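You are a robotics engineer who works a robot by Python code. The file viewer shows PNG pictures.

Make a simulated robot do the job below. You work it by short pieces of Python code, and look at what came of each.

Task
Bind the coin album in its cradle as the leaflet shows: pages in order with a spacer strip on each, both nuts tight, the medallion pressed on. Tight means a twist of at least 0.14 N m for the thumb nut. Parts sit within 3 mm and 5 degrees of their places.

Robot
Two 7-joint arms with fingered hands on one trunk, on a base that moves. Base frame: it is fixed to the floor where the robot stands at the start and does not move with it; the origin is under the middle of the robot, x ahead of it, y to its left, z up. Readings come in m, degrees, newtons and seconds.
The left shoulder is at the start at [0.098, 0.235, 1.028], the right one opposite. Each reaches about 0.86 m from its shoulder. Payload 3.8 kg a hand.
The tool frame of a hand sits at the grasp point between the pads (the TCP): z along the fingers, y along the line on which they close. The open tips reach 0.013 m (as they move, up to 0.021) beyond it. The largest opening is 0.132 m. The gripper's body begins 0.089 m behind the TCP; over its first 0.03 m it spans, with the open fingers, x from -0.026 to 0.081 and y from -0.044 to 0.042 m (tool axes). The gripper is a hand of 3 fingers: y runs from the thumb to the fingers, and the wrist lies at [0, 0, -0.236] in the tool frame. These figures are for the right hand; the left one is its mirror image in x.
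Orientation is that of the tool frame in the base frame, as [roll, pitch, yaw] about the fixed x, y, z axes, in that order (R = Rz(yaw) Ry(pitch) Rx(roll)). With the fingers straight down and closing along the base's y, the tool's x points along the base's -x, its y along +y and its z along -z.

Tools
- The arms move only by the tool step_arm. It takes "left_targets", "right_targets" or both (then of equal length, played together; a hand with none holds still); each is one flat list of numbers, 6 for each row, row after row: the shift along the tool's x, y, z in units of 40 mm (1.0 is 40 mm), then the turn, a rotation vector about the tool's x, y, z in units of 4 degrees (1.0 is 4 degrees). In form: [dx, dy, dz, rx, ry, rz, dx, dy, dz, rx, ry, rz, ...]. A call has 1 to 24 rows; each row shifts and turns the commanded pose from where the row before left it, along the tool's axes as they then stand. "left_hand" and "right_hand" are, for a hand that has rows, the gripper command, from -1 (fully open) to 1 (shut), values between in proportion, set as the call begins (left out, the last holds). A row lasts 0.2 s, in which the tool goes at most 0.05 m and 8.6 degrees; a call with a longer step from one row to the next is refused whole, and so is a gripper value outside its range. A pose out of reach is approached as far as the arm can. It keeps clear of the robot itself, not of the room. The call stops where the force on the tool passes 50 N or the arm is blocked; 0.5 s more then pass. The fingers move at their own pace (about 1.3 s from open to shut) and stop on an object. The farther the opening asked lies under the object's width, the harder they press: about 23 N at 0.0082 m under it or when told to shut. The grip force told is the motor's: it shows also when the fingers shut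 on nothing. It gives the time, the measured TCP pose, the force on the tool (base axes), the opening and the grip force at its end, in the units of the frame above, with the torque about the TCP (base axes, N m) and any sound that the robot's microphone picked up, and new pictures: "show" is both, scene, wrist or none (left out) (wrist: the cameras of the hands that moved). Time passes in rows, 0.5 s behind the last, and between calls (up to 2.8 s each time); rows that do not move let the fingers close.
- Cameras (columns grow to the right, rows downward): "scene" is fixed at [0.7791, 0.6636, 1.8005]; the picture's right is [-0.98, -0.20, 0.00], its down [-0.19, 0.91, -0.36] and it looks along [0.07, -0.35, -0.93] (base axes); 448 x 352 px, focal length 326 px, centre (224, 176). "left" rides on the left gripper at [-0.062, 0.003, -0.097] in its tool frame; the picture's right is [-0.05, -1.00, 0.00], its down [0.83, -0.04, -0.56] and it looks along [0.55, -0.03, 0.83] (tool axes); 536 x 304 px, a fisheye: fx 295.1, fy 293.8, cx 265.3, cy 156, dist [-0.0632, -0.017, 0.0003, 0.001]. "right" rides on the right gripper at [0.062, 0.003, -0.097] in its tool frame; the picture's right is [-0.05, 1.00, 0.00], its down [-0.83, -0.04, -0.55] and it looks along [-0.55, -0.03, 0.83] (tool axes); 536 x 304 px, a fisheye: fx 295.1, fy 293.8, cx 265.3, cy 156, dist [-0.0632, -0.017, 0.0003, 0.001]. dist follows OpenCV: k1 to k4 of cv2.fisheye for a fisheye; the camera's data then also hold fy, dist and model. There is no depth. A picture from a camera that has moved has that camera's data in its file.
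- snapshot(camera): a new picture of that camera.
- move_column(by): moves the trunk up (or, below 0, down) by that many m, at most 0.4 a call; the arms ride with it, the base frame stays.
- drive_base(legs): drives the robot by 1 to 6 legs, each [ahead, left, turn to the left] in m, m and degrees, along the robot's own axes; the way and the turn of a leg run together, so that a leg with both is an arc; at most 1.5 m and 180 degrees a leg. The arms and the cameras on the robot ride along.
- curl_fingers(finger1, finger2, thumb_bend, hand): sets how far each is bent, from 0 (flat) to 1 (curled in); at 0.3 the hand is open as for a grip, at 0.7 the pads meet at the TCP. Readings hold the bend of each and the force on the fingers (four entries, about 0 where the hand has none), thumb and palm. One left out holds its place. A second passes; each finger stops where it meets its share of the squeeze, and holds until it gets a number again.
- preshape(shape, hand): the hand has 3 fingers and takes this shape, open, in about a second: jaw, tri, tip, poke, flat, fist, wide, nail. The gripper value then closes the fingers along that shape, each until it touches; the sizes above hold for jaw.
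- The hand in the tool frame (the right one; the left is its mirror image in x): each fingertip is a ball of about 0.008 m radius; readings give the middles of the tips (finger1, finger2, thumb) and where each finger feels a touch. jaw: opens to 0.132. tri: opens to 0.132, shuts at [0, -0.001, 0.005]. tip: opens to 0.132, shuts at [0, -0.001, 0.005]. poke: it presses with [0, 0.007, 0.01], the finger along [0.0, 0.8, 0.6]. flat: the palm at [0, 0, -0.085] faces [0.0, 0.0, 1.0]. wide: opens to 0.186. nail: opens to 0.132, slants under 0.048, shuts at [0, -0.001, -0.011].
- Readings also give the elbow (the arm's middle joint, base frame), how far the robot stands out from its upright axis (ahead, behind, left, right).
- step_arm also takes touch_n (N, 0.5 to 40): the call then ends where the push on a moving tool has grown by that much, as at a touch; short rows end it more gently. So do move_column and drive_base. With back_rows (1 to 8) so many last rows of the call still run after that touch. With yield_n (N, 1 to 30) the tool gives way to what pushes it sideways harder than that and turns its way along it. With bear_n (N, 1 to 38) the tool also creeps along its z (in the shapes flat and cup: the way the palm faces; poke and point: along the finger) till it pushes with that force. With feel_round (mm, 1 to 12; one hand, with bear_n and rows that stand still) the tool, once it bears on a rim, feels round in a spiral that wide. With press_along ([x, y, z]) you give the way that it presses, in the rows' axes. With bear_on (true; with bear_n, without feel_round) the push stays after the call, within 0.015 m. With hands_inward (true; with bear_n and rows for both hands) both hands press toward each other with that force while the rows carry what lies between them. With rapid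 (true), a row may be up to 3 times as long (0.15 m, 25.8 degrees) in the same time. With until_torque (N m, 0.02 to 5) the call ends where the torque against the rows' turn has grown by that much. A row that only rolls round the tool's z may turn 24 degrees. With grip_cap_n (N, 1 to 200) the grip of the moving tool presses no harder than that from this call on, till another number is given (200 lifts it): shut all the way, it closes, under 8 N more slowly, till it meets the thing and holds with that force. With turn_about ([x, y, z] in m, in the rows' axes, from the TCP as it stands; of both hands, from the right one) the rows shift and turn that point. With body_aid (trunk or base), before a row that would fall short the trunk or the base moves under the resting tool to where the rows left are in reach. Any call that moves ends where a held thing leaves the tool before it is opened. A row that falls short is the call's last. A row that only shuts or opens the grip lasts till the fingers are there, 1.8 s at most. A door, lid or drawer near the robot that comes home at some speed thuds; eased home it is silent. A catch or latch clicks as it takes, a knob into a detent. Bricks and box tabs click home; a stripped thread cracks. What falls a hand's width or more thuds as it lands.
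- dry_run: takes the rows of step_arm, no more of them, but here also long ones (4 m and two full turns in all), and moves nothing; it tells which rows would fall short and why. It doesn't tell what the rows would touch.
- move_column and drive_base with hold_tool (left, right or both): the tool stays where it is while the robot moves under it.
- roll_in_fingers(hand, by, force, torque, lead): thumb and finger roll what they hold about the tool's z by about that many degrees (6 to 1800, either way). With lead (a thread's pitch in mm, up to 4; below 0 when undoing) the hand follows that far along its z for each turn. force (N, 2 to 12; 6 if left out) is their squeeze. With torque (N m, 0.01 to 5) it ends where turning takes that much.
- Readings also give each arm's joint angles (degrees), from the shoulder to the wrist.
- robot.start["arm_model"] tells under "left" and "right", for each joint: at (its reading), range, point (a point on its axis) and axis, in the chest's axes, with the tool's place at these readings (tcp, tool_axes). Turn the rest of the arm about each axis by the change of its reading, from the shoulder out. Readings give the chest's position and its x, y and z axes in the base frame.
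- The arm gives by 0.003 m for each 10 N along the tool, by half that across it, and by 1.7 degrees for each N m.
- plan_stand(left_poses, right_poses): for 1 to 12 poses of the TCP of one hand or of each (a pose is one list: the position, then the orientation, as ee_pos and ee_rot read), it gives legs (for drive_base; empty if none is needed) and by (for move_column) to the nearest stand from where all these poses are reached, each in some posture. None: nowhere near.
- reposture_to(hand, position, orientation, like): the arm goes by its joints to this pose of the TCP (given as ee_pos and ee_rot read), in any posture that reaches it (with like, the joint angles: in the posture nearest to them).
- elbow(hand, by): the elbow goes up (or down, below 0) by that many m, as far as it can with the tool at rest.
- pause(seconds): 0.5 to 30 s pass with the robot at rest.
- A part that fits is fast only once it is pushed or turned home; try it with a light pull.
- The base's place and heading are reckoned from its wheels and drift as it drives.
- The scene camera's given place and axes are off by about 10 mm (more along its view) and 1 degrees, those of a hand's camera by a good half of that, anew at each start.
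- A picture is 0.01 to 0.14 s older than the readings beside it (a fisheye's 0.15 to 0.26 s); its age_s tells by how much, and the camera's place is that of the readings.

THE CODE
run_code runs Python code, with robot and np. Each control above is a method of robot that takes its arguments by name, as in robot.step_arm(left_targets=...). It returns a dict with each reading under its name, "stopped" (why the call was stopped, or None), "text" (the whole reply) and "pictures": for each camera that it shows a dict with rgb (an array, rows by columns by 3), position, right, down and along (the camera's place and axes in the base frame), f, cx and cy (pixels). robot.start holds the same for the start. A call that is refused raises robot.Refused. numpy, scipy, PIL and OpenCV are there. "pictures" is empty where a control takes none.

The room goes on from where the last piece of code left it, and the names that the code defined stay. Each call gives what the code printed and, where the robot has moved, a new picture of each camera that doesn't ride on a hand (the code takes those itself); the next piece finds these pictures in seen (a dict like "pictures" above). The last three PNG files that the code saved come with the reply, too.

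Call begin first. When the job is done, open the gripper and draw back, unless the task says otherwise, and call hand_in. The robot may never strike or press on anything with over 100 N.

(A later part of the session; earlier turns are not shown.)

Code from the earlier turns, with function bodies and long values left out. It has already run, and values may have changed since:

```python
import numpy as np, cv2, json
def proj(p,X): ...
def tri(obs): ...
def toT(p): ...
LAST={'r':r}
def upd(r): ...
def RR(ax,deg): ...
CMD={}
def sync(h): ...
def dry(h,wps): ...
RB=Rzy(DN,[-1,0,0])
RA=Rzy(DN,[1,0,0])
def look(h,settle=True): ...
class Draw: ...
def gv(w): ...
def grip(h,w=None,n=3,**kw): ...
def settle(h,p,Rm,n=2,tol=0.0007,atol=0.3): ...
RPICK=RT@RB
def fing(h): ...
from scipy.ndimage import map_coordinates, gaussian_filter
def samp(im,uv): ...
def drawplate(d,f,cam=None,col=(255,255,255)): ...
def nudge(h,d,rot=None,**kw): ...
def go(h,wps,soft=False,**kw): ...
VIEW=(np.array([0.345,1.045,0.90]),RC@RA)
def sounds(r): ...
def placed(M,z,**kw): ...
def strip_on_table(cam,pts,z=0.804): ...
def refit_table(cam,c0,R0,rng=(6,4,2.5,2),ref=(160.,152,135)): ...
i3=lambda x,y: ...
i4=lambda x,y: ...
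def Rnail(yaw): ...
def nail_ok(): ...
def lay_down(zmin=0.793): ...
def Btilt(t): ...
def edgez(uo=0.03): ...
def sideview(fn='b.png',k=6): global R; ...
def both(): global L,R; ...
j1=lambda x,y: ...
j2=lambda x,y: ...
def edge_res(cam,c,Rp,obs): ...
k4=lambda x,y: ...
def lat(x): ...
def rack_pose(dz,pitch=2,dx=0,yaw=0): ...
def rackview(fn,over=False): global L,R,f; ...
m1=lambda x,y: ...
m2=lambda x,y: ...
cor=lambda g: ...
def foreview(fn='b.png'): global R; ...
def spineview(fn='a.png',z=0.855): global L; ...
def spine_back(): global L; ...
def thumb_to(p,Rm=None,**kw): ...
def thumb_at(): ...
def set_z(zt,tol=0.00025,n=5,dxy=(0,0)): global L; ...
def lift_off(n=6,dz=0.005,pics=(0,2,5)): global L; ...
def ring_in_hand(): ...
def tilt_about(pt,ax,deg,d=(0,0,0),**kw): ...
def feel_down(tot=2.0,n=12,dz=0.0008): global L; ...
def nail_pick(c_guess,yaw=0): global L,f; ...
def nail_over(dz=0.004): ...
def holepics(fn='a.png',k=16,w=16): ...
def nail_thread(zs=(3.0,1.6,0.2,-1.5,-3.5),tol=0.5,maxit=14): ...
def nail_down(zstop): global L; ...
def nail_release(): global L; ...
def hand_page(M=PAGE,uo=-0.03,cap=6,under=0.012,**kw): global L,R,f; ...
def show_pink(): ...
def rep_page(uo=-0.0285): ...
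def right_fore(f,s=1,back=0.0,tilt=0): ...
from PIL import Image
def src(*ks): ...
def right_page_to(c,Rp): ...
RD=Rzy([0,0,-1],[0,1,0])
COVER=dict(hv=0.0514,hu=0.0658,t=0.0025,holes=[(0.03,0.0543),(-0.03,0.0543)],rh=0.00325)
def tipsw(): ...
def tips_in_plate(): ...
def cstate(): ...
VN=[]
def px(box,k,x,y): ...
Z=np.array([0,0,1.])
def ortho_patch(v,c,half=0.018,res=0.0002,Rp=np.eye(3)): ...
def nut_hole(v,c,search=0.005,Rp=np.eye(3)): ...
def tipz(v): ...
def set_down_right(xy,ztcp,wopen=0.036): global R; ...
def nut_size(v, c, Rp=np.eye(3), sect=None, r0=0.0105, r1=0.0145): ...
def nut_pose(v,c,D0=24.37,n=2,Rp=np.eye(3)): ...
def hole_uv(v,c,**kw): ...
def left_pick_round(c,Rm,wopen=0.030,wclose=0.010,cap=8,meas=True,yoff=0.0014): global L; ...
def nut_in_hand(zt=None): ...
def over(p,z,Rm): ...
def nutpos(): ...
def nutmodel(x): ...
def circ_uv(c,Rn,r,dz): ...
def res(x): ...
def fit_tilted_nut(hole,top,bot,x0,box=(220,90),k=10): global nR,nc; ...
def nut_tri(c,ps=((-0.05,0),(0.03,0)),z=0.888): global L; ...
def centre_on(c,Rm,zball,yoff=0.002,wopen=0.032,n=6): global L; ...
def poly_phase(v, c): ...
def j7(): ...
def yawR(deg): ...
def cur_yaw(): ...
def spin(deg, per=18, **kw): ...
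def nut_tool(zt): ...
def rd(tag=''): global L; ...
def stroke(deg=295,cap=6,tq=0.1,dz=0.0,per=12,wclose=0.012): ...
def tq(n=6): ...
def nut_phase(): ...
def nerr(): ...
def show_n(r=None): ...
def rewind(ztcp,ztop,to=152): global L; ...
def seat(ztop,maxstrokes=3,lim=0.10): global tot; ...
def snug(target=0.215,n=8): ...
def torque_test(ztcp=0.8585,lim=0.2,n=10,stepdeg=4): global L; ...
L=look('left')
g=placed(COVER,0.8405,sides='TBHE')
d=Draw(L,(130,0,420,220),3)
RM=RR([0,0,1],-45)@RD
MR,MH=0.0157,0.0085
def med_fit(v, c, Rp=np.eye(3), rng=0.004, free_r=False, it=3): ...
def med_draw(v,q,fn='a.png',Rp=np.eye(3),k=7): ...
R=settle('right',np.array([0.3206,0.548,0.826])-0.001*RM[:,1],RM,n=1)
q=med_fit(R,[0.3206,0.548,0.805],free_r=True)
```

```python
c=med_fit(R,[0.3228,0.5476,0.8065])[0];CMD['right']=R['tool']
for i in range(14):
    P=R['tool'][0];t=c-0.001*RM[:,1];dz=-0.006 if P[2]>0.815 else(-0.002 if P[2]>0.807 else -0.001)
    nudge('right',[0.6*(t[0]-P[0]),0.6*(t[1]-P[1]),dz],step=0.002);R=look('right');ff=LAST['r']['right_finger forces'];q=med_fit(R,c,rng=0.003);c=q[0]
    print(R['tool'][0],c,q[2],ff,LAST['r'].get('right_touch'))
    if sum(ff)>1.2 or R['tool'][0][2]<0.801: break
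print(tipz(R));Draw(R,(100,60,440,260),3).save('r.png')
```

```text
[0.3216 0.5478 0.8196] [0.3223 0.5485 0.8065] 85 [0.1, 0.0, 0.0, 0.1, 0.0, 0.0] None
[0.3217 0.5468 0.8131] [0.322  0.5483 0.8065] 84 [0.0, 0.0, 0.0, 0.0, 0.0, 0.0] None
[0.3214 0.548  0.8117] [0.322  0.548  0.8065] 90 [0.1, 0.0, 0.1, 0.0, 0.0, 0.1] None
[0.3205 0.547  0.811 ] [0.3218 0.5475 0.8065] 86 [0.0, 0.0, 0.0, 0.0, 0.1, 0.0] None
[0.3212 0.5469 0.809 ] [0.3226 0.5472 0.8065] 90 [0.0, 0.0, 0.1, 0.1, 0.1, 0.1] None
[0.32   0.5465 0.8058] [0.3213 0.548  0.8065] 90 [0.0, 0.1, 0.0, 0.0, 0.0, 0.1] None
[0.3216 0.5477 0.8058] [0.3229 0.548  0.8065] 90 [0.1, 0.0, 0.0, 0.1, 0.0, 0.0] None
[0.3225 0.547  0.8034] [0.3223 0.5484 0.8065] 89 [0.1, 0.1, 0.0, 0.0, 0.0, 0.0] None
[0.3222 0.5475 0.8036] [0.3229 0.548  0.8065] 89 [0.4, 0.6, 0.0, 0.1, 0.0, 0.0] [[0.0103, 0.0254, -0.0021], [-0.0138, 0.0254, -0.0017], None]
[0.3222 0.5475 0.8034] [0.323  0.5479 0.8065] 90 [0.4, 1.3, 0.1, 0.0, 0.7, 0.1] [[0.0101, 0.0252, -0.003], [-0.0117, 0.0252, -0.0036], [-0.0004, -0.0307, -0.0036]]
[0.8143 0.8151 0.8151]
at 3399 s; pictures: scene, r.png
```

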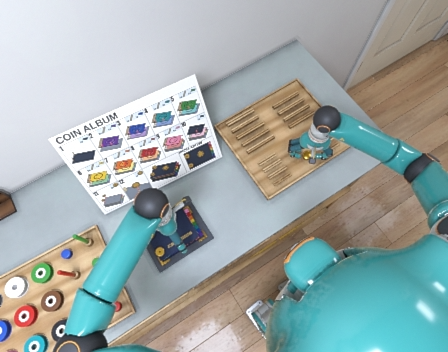

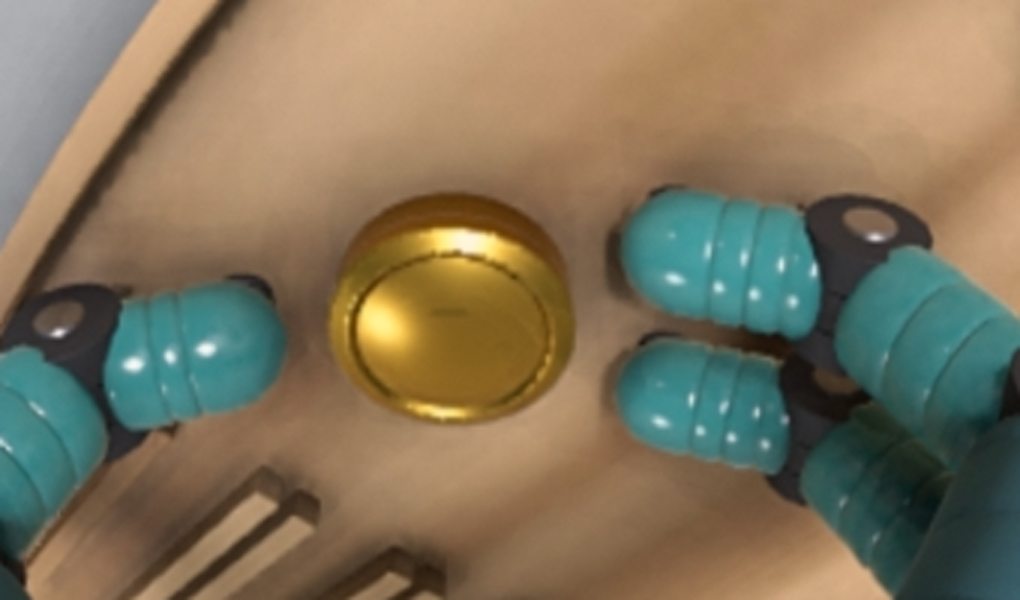

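```python
r=upd(robot.step_arm(right_targets=[0.]*6*10,right_hand=gv(0.018),grip_cap_n=5,bear_n=2.5));R=look('right');fing('right');print(LAST['r'].get('right_touch'),R['tool'][0],tipz(R),med_fit(R,c,rng=0.003)[:3])
Draw(R,(150,60,400,240),4).save('a.png');Pg=R['tool']
CMD['right']=R['tool'];nudge('right',[0,0,0.005],step=0.002);R=look('right');fing('right');print(LAST['r'].get('right_touch'),R['tool'][0],LAST['r']['right_mean force'])
Draw(R,(150,60,400,240),4).save('b.png')
```

```text
right w 0.0267 gf 4.5 ff [1.6, 1.6, 0.0, 0.0, 3.6, 0.0] tips [[0.0117, 0.0208, -0.0104], [-0.0118, 0.0213, -0.011], [-0.0007, -0.0216, -0.0124]] F [ 0.2 -0.4  0.1]
[[0.008, 0.0158, -0.011], [-0.0082, 0.0149, -0.0109], [0.0006, -0.015, -0.0109]] [0.3216 0.5478 0.8028] [0.8133 0.8139 0.8151] (array([0.3234, 0.5492, 0.8065]), np.float64(15.7), 63)
right w 0.0266 gf 4.8 ff [1.7, 1.6, 0.1, 0.0, 3.2, 0.0] tips [[0.0117, 0.0208, -0.0104], [-0.0118, 0.0213, -0.011], [-0.0001, -0.0213, -0.0124]] F [-0.3  0.1  0.4]
[[0.0084, 0.0153, -0.0111], [-0.0079, 0.0155, -0.0111], [-0.0003, -0.0142, -0.0119]] [0.3214 0.5478 0.8068] [-0.29, 0.45, -0.16]
at 3404 s; pictures: scene, a.png, b.png
```

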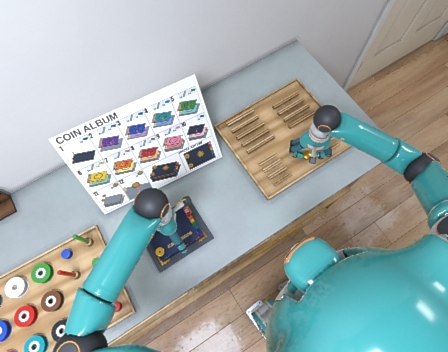

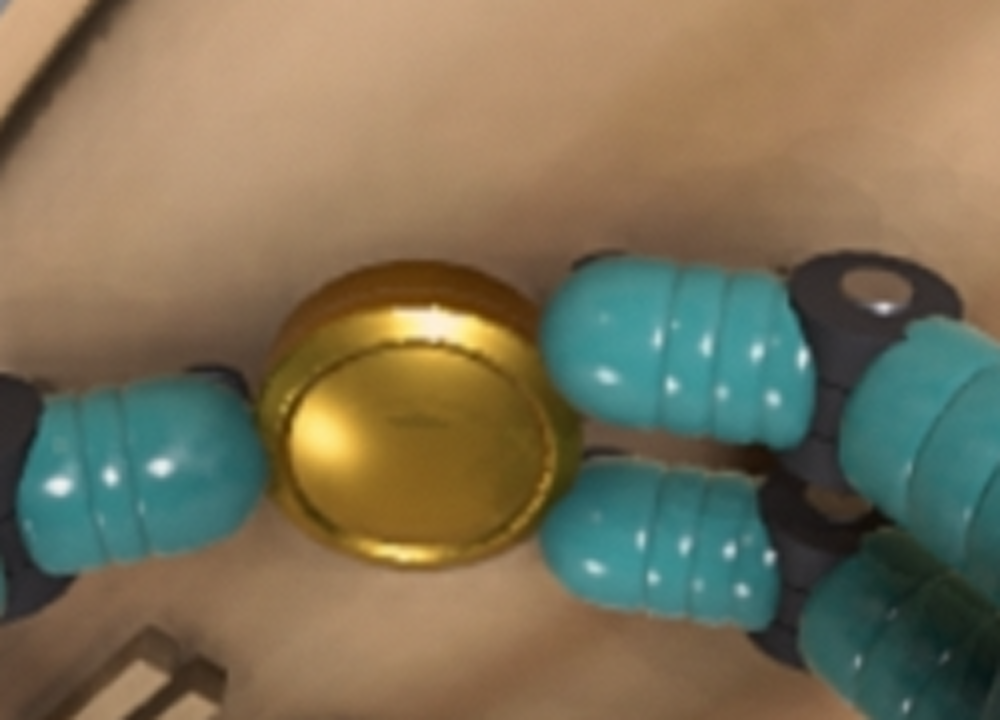

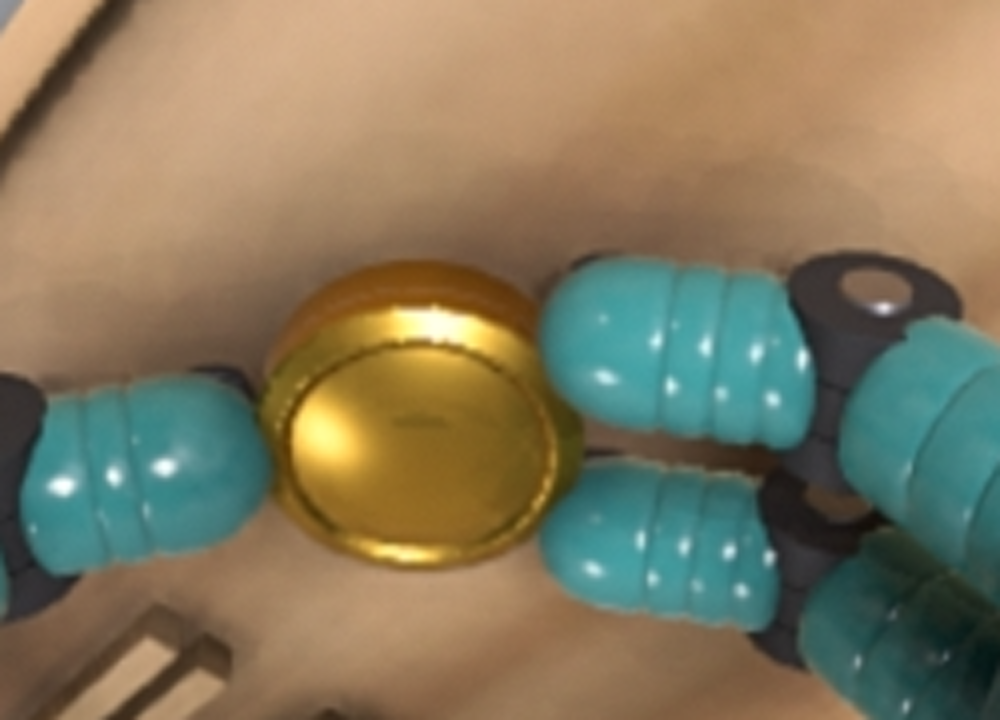

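```python
upd(robot.pause(seconds=2));fing('right');print(LAST['r'].get('right_touch'))
CMD['right']=(CMD['right'][0],RM);nudge('right',[0,0,0.018],step=0.004);fing('right')
go('right',[([0.345,0.68,0.826],RM),([0.35,0.76,0.826],RR([0,0,1],-22)@RD),([0.35,0.84,0.82],RD)],step=0.012,ang=4);fing('right');print(LAST['r'].get('right_touch'))
R=settle('right',[0.35,0.84,0.806],RD,n=1)
for i in range(8):
    nudge('right',[0,0,-0.002 if R['tool'][0][2]>0.801 else -0.001],step=0.001);R=look('right');F=toT(LAST['r']['right_mean force']);print(R['tool'][0],LAST['r']['right_finger forces'],F.round(1))
    if F[2]>1.0 or R['tool'][0][2]<0.7975: break
r=grip('right',0.042,n=5,grip_cap_n=10);print(sounds(r));sync('right');nudge('right',[0,0,0.03],step=0.006);R=look('right')
q=med_fit(R,[0.35,0.842,0.8005],free_r=True);print(q[:3]);med_draw(R,q);MC=q[0]
go('right',[([0.36,0.78,0.90],RD),([0.37,0.66,0.96],RR([0,0,1],-45)@RB),([0.36,0.56,0.98],RPICK)],step=0.03,ang=6);upd(robot.preshape(shape='jaw',hand='right'))
```

```text
right w 0.0266 gf 5.1 ff [1.7, 1.6, 0.0, 0.0, 3.3, 0.0] tips [[0.0117, 0.0208, -0.0104], [-0.0118, 0.0213, -0.011], [-0.0001, -0.0213, -0.0124]] F [-0.2  0.2  0.3]
[[0.0077, 0.0158, -0.0108], [-0.0085, 0.0156, -0.0116], [0.0005, -0.0142, -0.0123]]
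right w 0.0266 gf 4.8 ff [1.7, 1.7, 0.0, 0.1, 3.3, 0.0] tips [[0.0117, 0.0208, -0.0104], [-0.0118, 0.0213, -0.011], [-0.0001, -0.0213, -0.0124]] F [0.8 0.  0.6]
DRY: right hand would fall short: row 5, 7, 9, 11 (row 5: joint 6, 7 at its end (1 is at the shoulder); short by 0.011 m and 0.0 degrees; another posture of the arm reaches the last pose; with body_aid the robot looks for a place from which the rows are in reach)
Traceback (most recent call last):
  File "code366", line 3, in <module>
    go('right',[([0.345,0.68,0.826],RM),([0.35,0.76,0.826],RR([0,0,1],-22)@RD),([0.35,0.84,0.82],RD)],step=0.012,ang=4);fing('right');print(LAST['r'].get('right_touch'))
    ~~^^^^^^^^^^^^^^^^^^^^^^^^^^^^^^^^^^^^^^^^^^^^^^^^^^^^^^^^^^^^^^^^^^^^^^^^^^^^^^^^^^^^^^^^^^^^^^^^^^^^^^^^^^^^^^^^^
  File "code53", line 6, in go
    if r is None: raise Halt('dry run failed')
                  ^^^^^^^^^^^^^^^^^^^^^^^^^^^^
Halt: dry run failed
at 3407 s; pictures: scene
```

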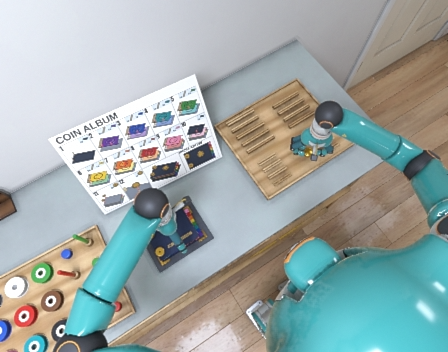

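```python
print(LAST['r']['right_joint angles'])
RM2=RR([0,0,1],30)@RD
go('right',[([0.325,0.555,0.826],RM2)],step=0.012,ang=5);fing('right')
go('right',[([0.345,0.70,0.826],RM2),([0.35,0.84,0.82],RM2)],step=0.012,ang=4);fing('right');print(LAST['r'].get('right_touch'))
R=settle('right',[0.35,0.84,0.806],RM2,n=1)
for i in range(8):
    nudge('right',[0,0,-0.002 if R['tool'][0][2]>0.801 else -0.001],step=0.001);R=look('right');F=toT(LAST['r']['right_mean force']);print(R['tool'][0],LAST['r']['right_finger forces'],F.round(1))
    if F[2]>1.0 or R['tool'][0][2]<0.7975: break
r=grip('right',0.042,n=5,grip_cap_n=10);print(sounds(r));sync('right');nudge('right',[0,0,0.03],step=0.006);R=look('right')
q=med_fit(R,[0.35,0.842,0.8005],free_r=True);print(q[:3]);med_draw(R,q);MC=q[0]
go('right',[([0.36,0.78,0.90],RM2),([0.37,0.66,0.96],RR([0,0,1],-45)@RB),([0.36,0.56,0.98],RPICK)],step=0.03,ang=6);upd(robot.preshape(shape='jaw',hand='right'))
```

```text
[34.2, 43.5, -19.2, 106.9, -127.3, 110.4, 172.4]
right w 0.0266 gf 5.2 ff [1.6, 1.6, 0.0, 0.1, 3.3, 0.0] tips [[0.0117, 0.0208, -0.0104], [-0.0118, 0.0213, -0.011], [-0.0001, -0.0213, -0.0124]] F [ 0.3  0.6 -0.1]
right w 0.0266 gf 4.6 ff [1.7, 1.7, 0.0, 0.0, 3.3, 0.1] tips [[0.0117, 0.0208, -0.0104], [-0.0118, 0.0213, -0.011], [-0.0001, -0.0213, -0.0124]] F [ 0.4 -0.1 -0.2]
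[[0.0073, 0.0165, -0.0108], [-0.008, 0.0154, -0.0108], [-0.0002, -0.0133, -0.0116]]
[0.3511 0.8392 0.8035] [1.7, 1.7, 0.1, 0.0, 3.1, 0.1] [ 0.  -0.1 -0.1]
[0.3503 0.839  0.8018] [1.7, 1.8, 0.0, 0.0, 3.2, 0.0] [-0.1 -0.2 -0. ]
[0.35   0.8392 0.7989] [1.7, 1.8, 0.0, 0.0, 3.2, 0.1] [ 0.1 -0.1  0.2]
[0.3516 0.8378 0.7975] [1.6, 1.8, 0.0, 0.0, 3.2, 0.0] [-0.   0.2 -0.7]
[0.3498 0.839  0.797 ] [1.7, 1.7, 0.0, 0.1, 3.1, 0.1] [-0.1  0.1 -0.2]
[]
(array([0.3494, 0.8426, 0.8005]), np.float64(15.26), 46)
at 3434 s; pictures: scene, a.png
```

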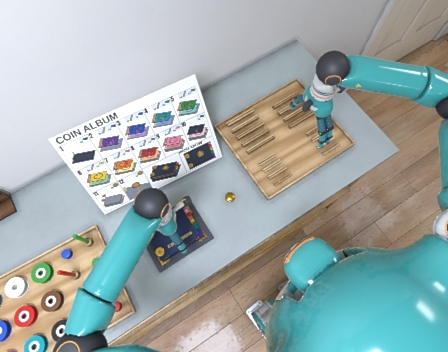

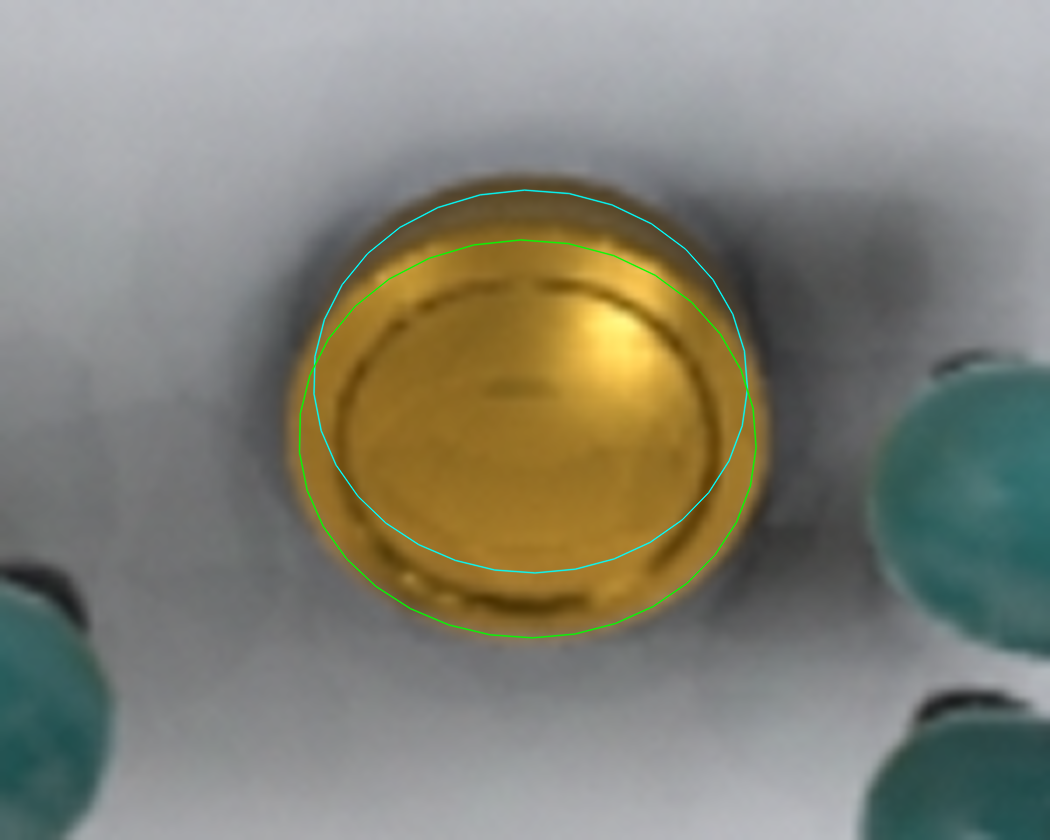

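```python
def ring_fit(v,c,r0=0.0122,Rp=np.eye(3),rng=0.003,it=3):
    c=np.array(c,float);an=np.radians(np.arange(0,360,4.0));D=np.cos(an)[:,None]*Rp[:,0]+np.sin(an)[:,None]*Rp[:,1];im=np.log(gaussian_filter(v['rgb'].astype(float),(0.4,0.4,0))[...,:2].sum(-1,keepdims=True).repeat(3,-1)+30)
    for k in range(it):
        rs=np.arange(-rng,rng,0.00004);P=lambda o:samp(im,proj(v,(c+D[:,None]*(r0+rs+o)[None,:,None]).reshape(-1,3)))[:,0].reshape(len(an),len(rs))
        g=np.minimum(P(-0.0007),P(0.0007))-P(0);j=g.argmax(1);re=rs[j];ok=g.max(1)>0.03
        A=np.c_[np.cos(an),np.sin(an),np.ones(len(an))];w=ok*np.minimum(g.max(1),0.15)/0.15;w0=w.copy()
        for _ in range(10):
            x=np.linalg.lstsq(A*w[:,None],re*w,rcond=None)[0];e=re-A@x;w=w0/(1+(e/0.0003)**2)
        c=c+x[0]*Rp[:,0]+x[1]*Rp[:,1];r0+=x[2];rng=max(rng/2,0.001)
    return c,round(r0*1000,2),int((ok&(abs(e)<0.0003)).sum())
SV=[]
for p in([0.357,1.075,0.89],[0.357,1.0,0.885]):
    go('left',[(p,RA)],step=0.02);SV.append(look('left'))
ST=np.array([0.357,1.04,0.847]);ims=[];SB=[]
for v in SV:
    u=proj(v,ST).astype(int);SB.append((u[0]-18,u[1]-18));ims.append(np.array(Draw(v,(u[0]-18,u[1]-18,u[0]+18,u[1]+18),15).im))
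Image.fromarray(np.hstack(ims)).save('a.png');print(SB)
upd(robot.preshape(shape='nail',hand='left'));MV=[]
for p in([MC[0],MC[1]+0.045,0.85],[MC[0],MC[1]-0.025,0.835]):
    go('left',[(p,RA)],step=0.025,grip=gv(0.043),grip_cap_n=10);MV.append(look('left'))
qs=[ring_fit(v,[MC[0],MC[1],0.811],rng=0.004) for v in MV];print(qs)
print(tri([(v,*proj(v,q[0])) for v,q in zip(MV,qs)]));L=MV[-1]
u=proj(L,qs[-1][0]).astype(int);d=Draw(L,(u[0]-70,u[1]-55,u[0]+70,u[1]+55),7);d.circ(qs[-1][0],qs[-1][1]/1000,Z,(0,255,255));d.save('b.png')
```

```text
[(np.int64(260), np.int64(23)), (np.int64(252), np.int64(159))]
[(array([0.3496, 0.8407, 0.811 ]), np.float64(12.1), 65), (array([0.3496, 0.8403, 0.811 ]), np.float64(11.99), 73)]
(array([0.3496, 0.8408, 0.8103]), [0.0, 0.0])
at 3441 s; pictures: scene, a.png, b.png
```

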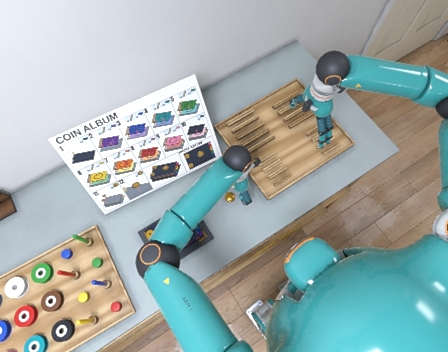

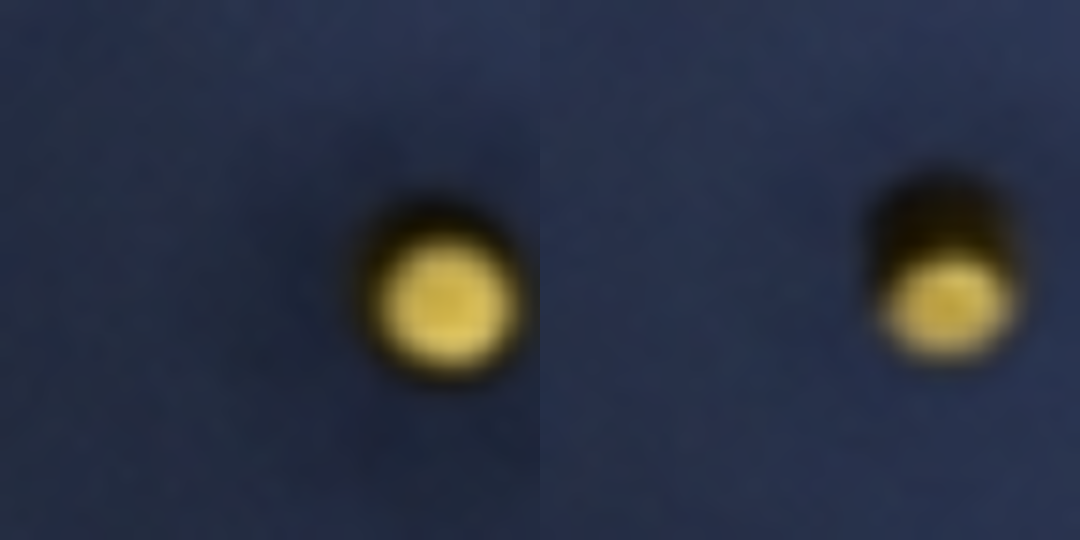

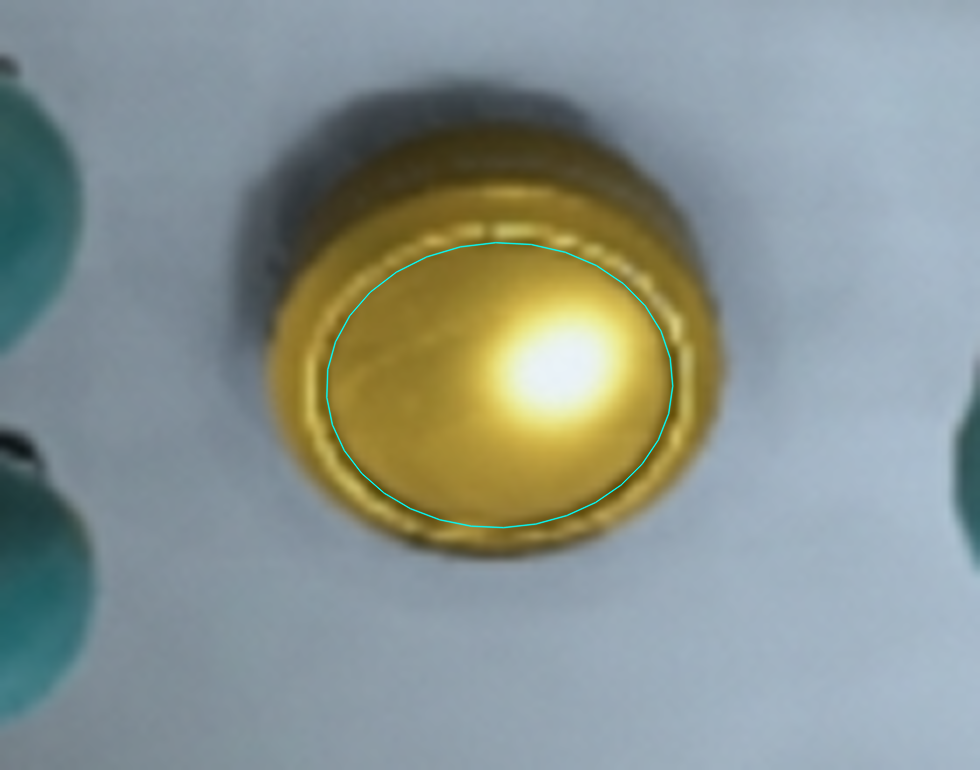

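```python
ST,e_=tri([(SV[0],*px(SB[0],15,448,303)),(SV[1],*px(SB[1],15,407,307))]);print('stud',ST,e_)
for v in SV:
    try: print([nut_hole(v,c)[0] for c in([0.3748,1.107,0.8565],[0.3148,1.1085,0.8565])])
    except Exception as e: print(e)
c=np.array([0.3496,0.8408,0.8103]);CMD['left']=L['tool'];go('left',[([c[0]-0.0012,c[1],0.812],RA)],step=0.008);L=look('left')
for i in range(14):
    c=ring_fit(L,c,rng=0.002)[0];P=L['tool'][0];t=c-0.0015*RA[:,1];dz=-0.005 if P[2]>0.806 else(-0.002 if P[2]>0.7995 else -0.001)
    nudge('left',[0.6*(t[0]-P[0]),0.6*(t[1]-P[1]),dz],step=0.002);L=look('left');ff=LAST['r']['left_finger forces']
    if sum(ff)>1.2 or L['tool'][0][2]<0.795: break
print(L['tool'][0],c,ff,tipz(L),np.degrees(np.arcsin(L['tool'][1][:2,2])).round(2))
r=upd(robot.step_arm(left_targets=[0.]*6*10,left_hand=gv(0.022),grip_cap_n=5,bear_n=3));L=look('left');fing('left');print(LAST['r'].get('left_touch'),L['tool'][0],tipz(L))
Pz=L['tool'];ZR=Pz[0][2]-0.8103;ZB=Pz[0][2]-0.800
def med_in_hand():
    P,Rm=L['tool'];q=ring_fit(L,P+Rm@[0,0.0015,ZR],Rp=Rm,rng=0.003);return Rm.T@(q[0]-P),q[1],q[2]
print(med_in_hand())
CMD['left']=L['tool'];nudge('left',[0,0,0.005],step=0.002);L=look('left');fing('left');print(LAST['r'].get('left_touch'),L['tool'][0],med_in_hand())
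Draw(L,(170,70,370,230),5).save('b.png')
```

```text
stud [0.3524 1.0402 0.8476] [0.0003, 0.0003]
[array([0.3756, 1.1053, 0.8565]), array([0.3156, 1.107 , 0.8565])]
[array([0.3759, 1.1052, 0.8565]), array([0.3162, 1.1071, 0.8565])]
[0.3492 0.8411 0.7978] [0.3493 0.8406 0.8103] [0.1, 1.1, 0.0, 0.0, 0.0, 0.0] [0.8086 0.8083 0.8096] [0.24 0.05]
left w 0.0251 gf 5.6 ff [2.3, 3.4, 0.0, 0.0, 5.3, 0.1] tips [[-0.0121, 0.0193, -0.0117], [0.0118, 0.0194, -0.0106], [-0.0004, -0.0228, -0.0118]] F [-0.2 -0.8  2.7]
[[-0.0088, 0.0143, -0.0099], [0.0092, 0.0151, -0.0077], [-0.0011, -0.0184, -0.011]] [0.3482 0.84   0.7962] [0.808  0.807  0.8079]
(array([-0.0003,  0.0001, -0.0141]), np.float64(12.09), 77)
pose error [ 0.0019  0.0002 -0.0028] 0.10793371199958646
left w 0.0247 gf 5.3 ff [1.8, 2.2, 0.1, 0.0, 3.8, 0.0] tips [[-0.0121, 0.0193, -0.0117], [0.0118, 0.0194, -0.0106], [-0.0004, -0.0228, -0.0118]] F [ 0.2  0.5 -0.2]
[[-0.0075, 0.0127, -0.0097], [0.0084, 0.0134, -0.0113], [-0.0005, -0.0156, -0.0119]] [0.3499 0.84   0.7993] (array([-0.0005,  0.0001, -0.0141]), np.float64(12.04), 75)
at 3455 s; pictures: scene, b.png
```

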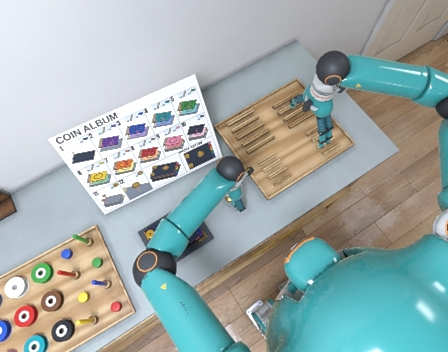

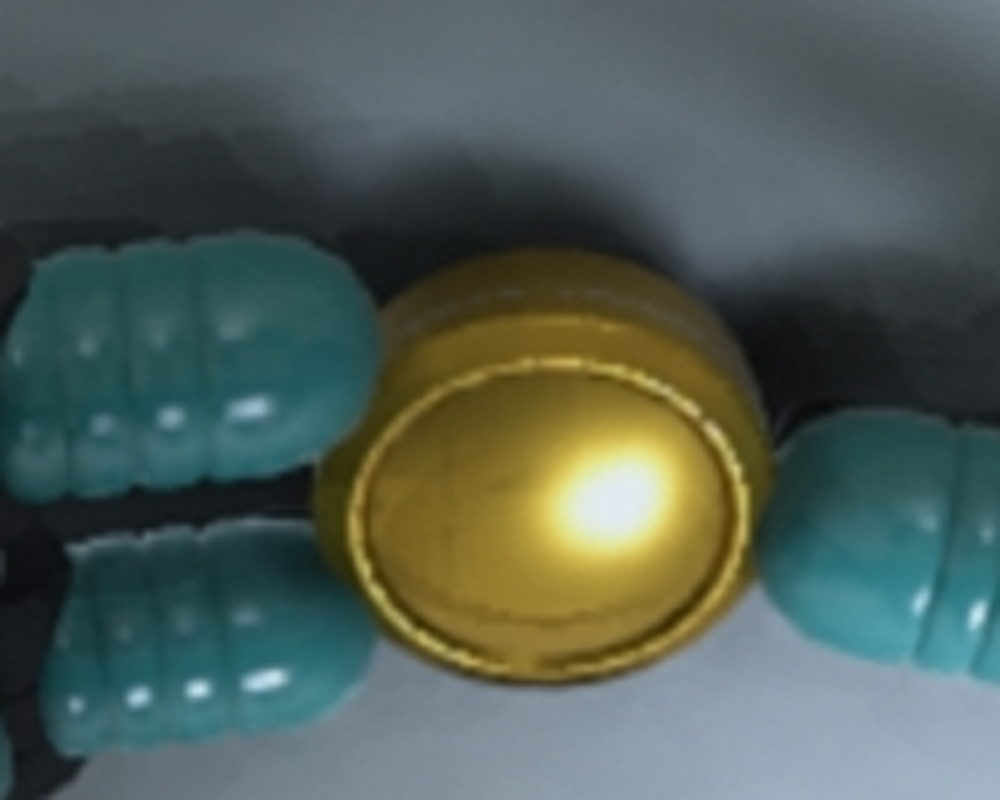

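```python
NH=med_in_hand()[0];CMD['left']=(CMD['left'][0],RA)
nudge('left',[0,0,0.02],step=0.006);go('left',[([0.35,0.90,0.86],RA),(over(ST,0.872,RA)+[0,0.004,0],RA)],step=0.014);fing('left')
L=settle('left',over(ST,0.868,RA)+[0,0.006,0],RA,n=1);print(med_in_hand(),L['tool'][0]);VA=L
def stud_top(v,c):
    im,A,Bq=ortho_patch(v,c,0.007,0.0001);g=im[...,0]+im[...,1]-1.2*im[...,2];p=np.zeros(2)
    for _ in range(4):
        r=np.hypot(A-p[0],Bq-p[1]);hi=np.percentile(g[r<0.004],90);w=np.clip((g-0.35*hi)/(0.3*hi),0,1)*(r<0.004);p=np.array([(w*A).sum(),(w*Bq).sum()])/w.sum()
    return np.array(c)+[p[0],p[1],0],round(2*np.sqrt(w.sum()/np.pi)*0.1,2)
print([stud_top(v,ST) for v in SV]);S1=stud_top(L,ST);print(S1)
REFS=[nut_hole(L,c) for c in([0.3756,1.1053,0.8565],[0.3156,1.107,0.8565])];print(REFS)
d=Draw(L,(130,40,430,304),3.5);d.circ(S1[0],0.0022,Z,(255,0,255))
for q in REFS: d.circ(q[0],0.003,Z,(255,0,255))
d.save('a.png')
```

```text
pose error [0.0015 0.0031 0.0002] 0.2450201700651089
left w 0.0244 gf 4.8 ff [2.0, 2.4, 0.0, 0.0, 3.9, 0.0] tips [[-0.0121, 0.0193, -0.0117], [0.0122, 0.0181, -0.0112], [0.0001, -0.0244, -0.0123]] F [-0.   0.3  0.3]
(array([-0.0008, -0.0003, -0.0141]), np.float64(12.19), 73) [0.3514 1.0458 0.8678]
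[(array([0.3521, 1.0403, 0.8476]), np.float64(4.09)), (array([0.3525, 1.04  , 0.8476]), np.float64(4.54))]
(array([0.3522, 1.0408, 0.8476]), np.float64(5.44))
[(array([0.3756, 1.1056, 0.8565]), -1.16, np.float64(5.13)), (array([0.3157, 1.1074, 0.8565]), -1.18, np.float64(5.12))]
at 3461 s; pictures: scene, a.png
```

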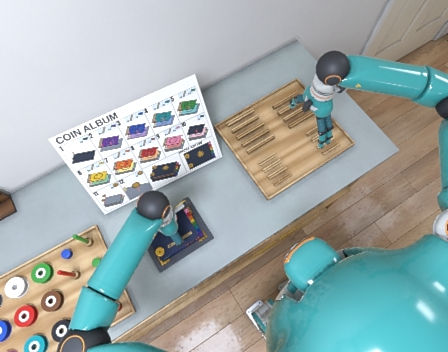

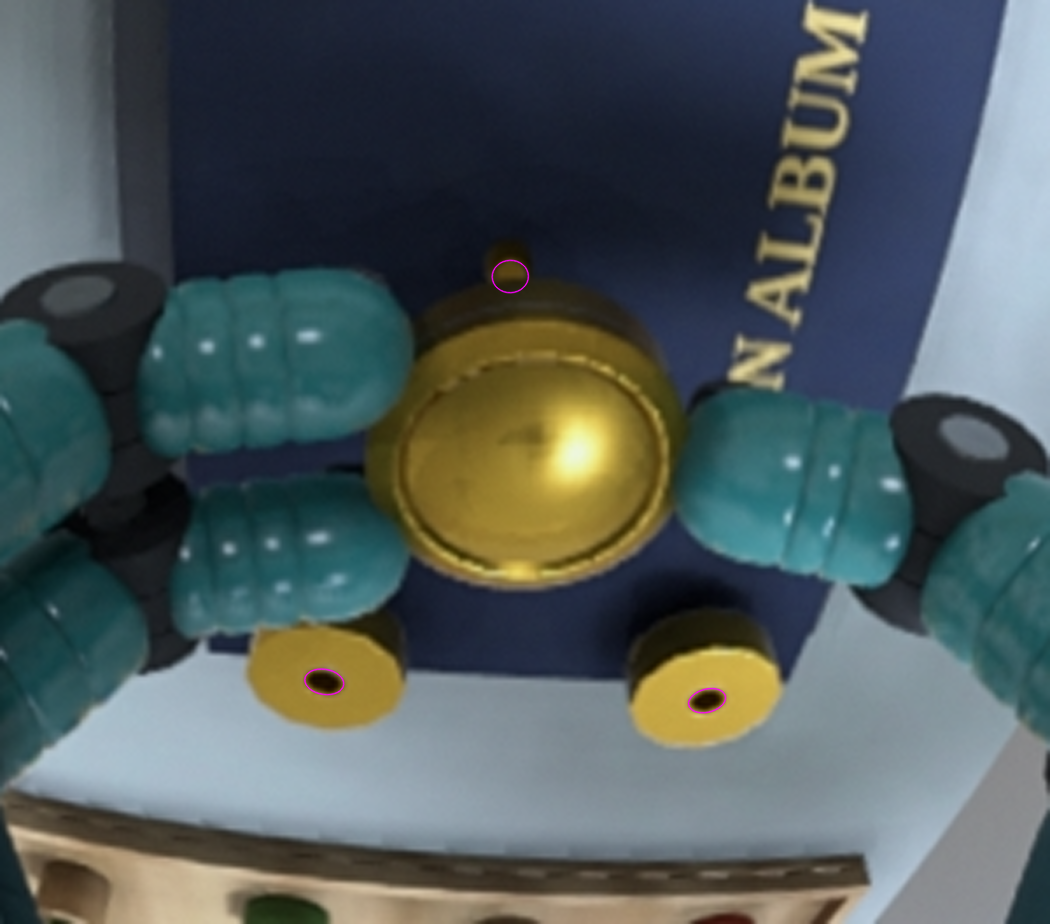

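```python
R0s=np.array([[0.3757,1.1053,0.8565],[0.3159,1.1071,0.8565]]);ST=np.array([0.3523,1.0402,0.8476])
def drift():
    Q=np.array([nut_hole(L,c)[0] for c in R0s]);sp=np.linalg.norm(Q[0]-Q[1]);Qs=L['position']+(Q-L['position'])*0.0599/sp
    return (0.5*(Q+Qs)).mean(0)-R0s.mean(0)
def show_m():
    P,Rm=L['tool'];a,rr,n=med_in_hand();dr=drift();e=P+Rm@np.array([NH[0],NH[1],ZB])-(ST+dr*[1,0.6,0.5]);ff=LAST['r']['left_finger forces']
    print('err',(e*1000).round(1),'shift',((a-NH)[:2]*1000).round(1),rr,'drift',(dr*1000).round(1),'F',toT(LAST['r']['left_mean force']).round(1),[ff[0],ff[1],ff[4]],sounds(LAST['r']));return e,a-NH
NH=med_in_hand()[0];CMD['left']=L['tool'];go('left',[(over(ST,0.8476+ZB+0.003,RA),RA)],step=0.004);L=look('left');e,sh=show_m()
for i in range(6):
    if np.linalg.norm(e[:2])<0.0005 and e[2]<0.002: break
    nudge('left',[-0.6*e[0],-0.6*e[1],-0.6*(e[2]-0.0012)],step=0.001);L=look('left');e,sh=show_m()
if np.linalg.norm(e[:2])<0.0008:
    for i in range(9):
        r=nudge('left',[-0.4*e[0],-0.4*e[1],-0.001],step=0.0005);s=sounds(r);L=look('left');e,sh=show_m()
        if s: print(s)
        if np.linalg.norm(sh[:2])>0.0007 or toT(LAST['r']['left_mean force'])[2]>1.0 or e[2]<-0.0055: break
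Draw(L,(170,70,370,230),5).save('b.png')
```

```text
err [ 0.2 -0.5  1.6] shift [-0.1  0.5] 12.01 drift [-0.3  1.  -0. ] F [-0.1 -0.  -0.4] [2.7, 2.1, 4.5] []
err [ 0.2 -0.4  1.7] shift [-0.1  0.5] 12.02 drift [-0.2  1.  -0. ] F [ 0.1 -0.3  0.1] [2.7, 2.1, 4.4] []
err [ 0.3 -0.8  0.9] shift [-0.1  0.5] 12.02 drift [-0.6  0.6  0.1] F [0.1 0.1 0. ] [2.7, 2.1, 4.5] []
err [-0.6  0.2  0.1] shift [-0.1  0.5] 12.01 drift [-0.  -0.1 -0.3] F [-0.2 -0.2 -0.4] [2.7, 2.1, 4.4] []
err [-0.1  1.  -0.7] shift [-0.1  0.5] 12.01 drift [ 0.   0.5 -0.2] F [ 0.   0.1 -0.2] [2.7, 2.1, 4.4] []
err [ 0.5 -0.1 -1.4] shift [-0.   0.7] 12.1 drift [0.  0.5 0.1] F [-0.1  0.3 -0.2] [2.0, 2.2, 4.1] []
err [ 0.5 -0.1 -2.8] shift [-0.   0.6] 12.11 drift [-0.4 -0.5 -0.2] F [-0.1  0.1  0. ] [2.2, 2.1, 4.0] []
err [-0.7 -0.9 -3.3] shift [-0.1  0.2] 11.99 drift [-0.4  0.4  0.2] F [ 0.3  0.  -0.2] [2.4, 1.8, 3.7] []
err [-1.5 -0.2 -3.7] shift [-0.1  0.3] 11.99 drift [0.1 0.  0. ] F [-0.1  0.1 -0.1] [2.4, 1.8, 3.7] []
err [-0.2  0.4 -5. ] shift [-0.1  0.2] 12.02 drift [0.1 0.8 0. ] F [0.  0.4 1.7] [2.4, 2.5, 5.6] []
at 3475 s; pictures: scene, b.png
```

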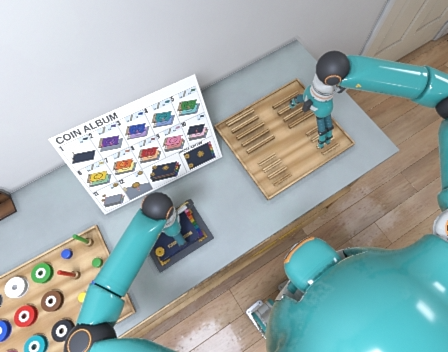

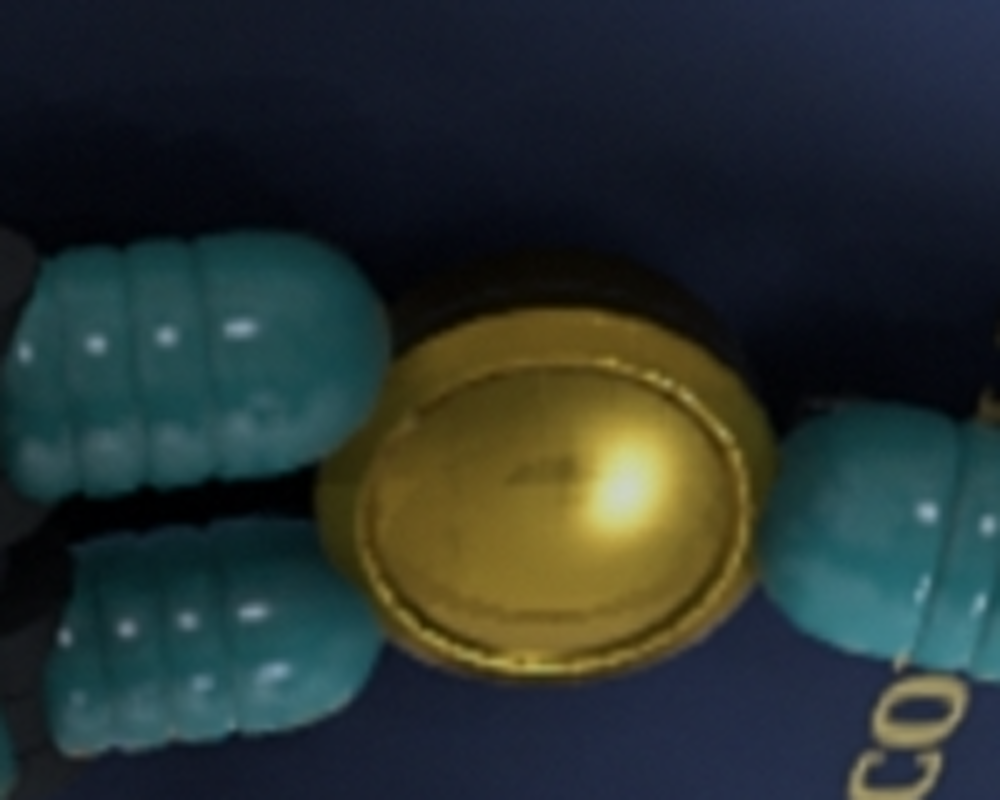

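```python
r=grip('left',0.044,n=5,grip_cap_n=10);print(sounds(r));sync('left');nudge('left',[0,0,0.008],step=0.003);nudge('left',[0,0,0.03],step=0.01)
def med_tri():
    global L
    MV=[]
    for p in([0.352,1.08,0.885],[0.352,1.005,0.88]):
        go('left',[(p,RA)],step=0.02);L=look('left');MV.append(L)
    qs=[ring_fit(v,[0.3523,1.0402,0.8525],rng=0.004) for v in MV];X,e=tri([(v,*proj(v,q[0])) for v,q in zip(MV,qs)])
    Ns=[tri([(v,*hole_uv(v,c)) for v in MV])[0] for c in R0s];print('ring',X,e,[q[1:] for q in qs],'nuts',np.round(Ns,4).tolist(),'ring-nuts',((X-np.mean(Ns,0))*1000).round(1));return X
upd(robot.preshape(shape='jaw',hand='left'))
Ns=[tri([(v,*hole_uv(v,c)) for v in SV])[0] for c in R0s];print('stud-nuts',((ST-np.mean(Ns,0))*1000).round(1),np.round(Ns,4).tolist())
MX=med_tri();Draw(L,(150,90,400,304),4).save('a.png')
```

```text
[]
stud-nuts [  6.4 -65.9  -9. ] [[0.3758, 1.1054, 0.8563], [0.316, 1.1068, 0.8568]]
ring [0.3539 1.0419 0.8497] [0.0004, 0.0004] [(np.float64(12.18), 90), (np.float64(12.05), 55)] nuts [[0.3763, 1.1094, 0.8531], [0.3145, 1.1112, 0.8529]] ring-nuts [  8.5 -68.4  -3.3]
at 3483 s; pictures: scene, a.png
```

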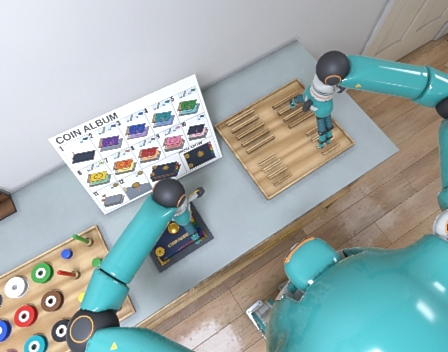

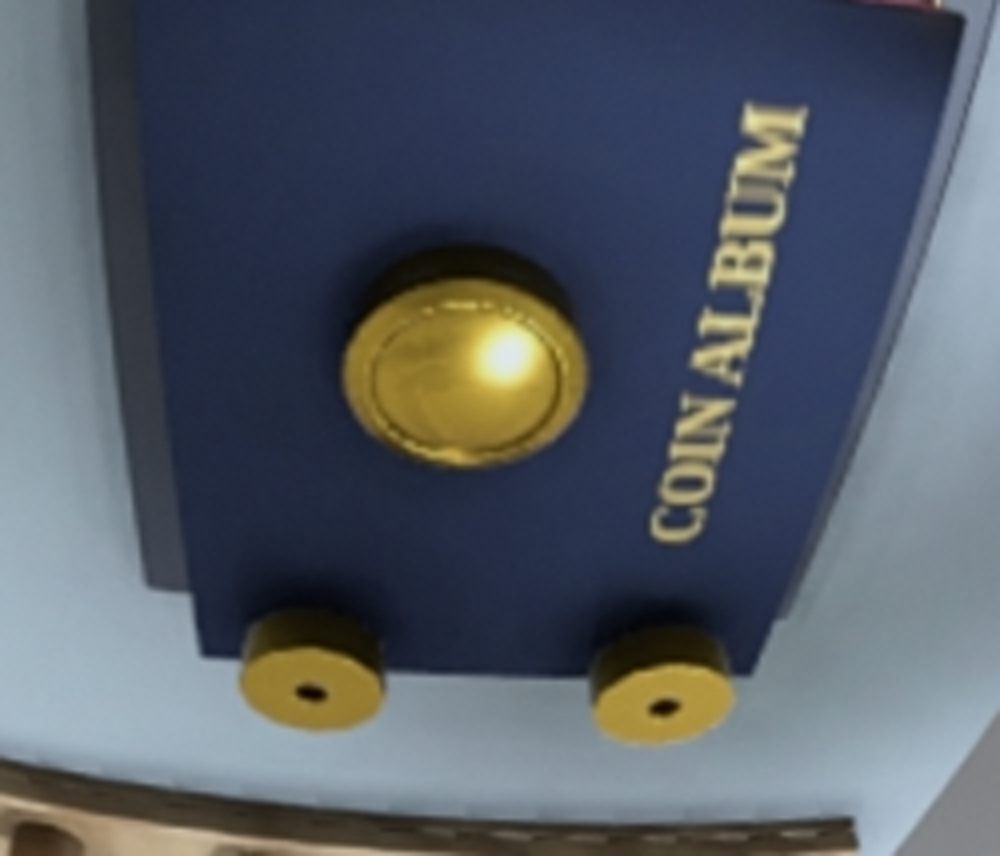

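```python
def rel_to_nuts(v,fitfn,dz):
    Q=np.array([nut_hole(v,c)[0] for c in R0s]);o=v['position'];Qs=o+(Q-o)*0.0599/np.linalg.norm(Q[0]-Q[1]);m=Qs.mean(0);ex=(Qs[0]-Qs[1]);ex/=np.linalg.norm(ex);ey=np.cross(Z,ex)
    q=fitfn(v,np.array([0.3523,1.0402,m[2]+dz]));d=q[0]-m;return np.round([d@ex*1000,d@ey*1000],1),q[1:],round(m[2],4)
for v in SV: print('stud',rel_to_nuts(v,stud_top,-0.009))
for p in([0.352,1.005,0.88],[0.352,1.04,0.885],[0.352,1.075,0.89]):
    go('left',[(p,RA)],step=0.02);upd(robot.pause(seconds=0.5));L=look('left');print('ring',rel_to_nuts(L,lambda v,c:ring_fit(v,c,rng=0.004),-0.0043))
Draw(L,(150,0,400,220),4).save('a.png')
```

```text
stud (array([  8.4, -65.5]), (np.float64(4.09),), np.float64(0.8567))
stud (array([  8.5, -66. ]), (np.float64(4.55),), np.float64(0.8562))
ring (array([  9.8, -65.8]), (np.float64(12.2), 54), np.float64(0.8557))
ring (array([  9.9, -65.7]), (np.float64(12.0), 78), np.float64(0.8569))
ring (array([  9.9, -65.6]), (np.float64(12.09), 88), np.float64(0.857))
at 3488 s; pictures: scene, a.png
```

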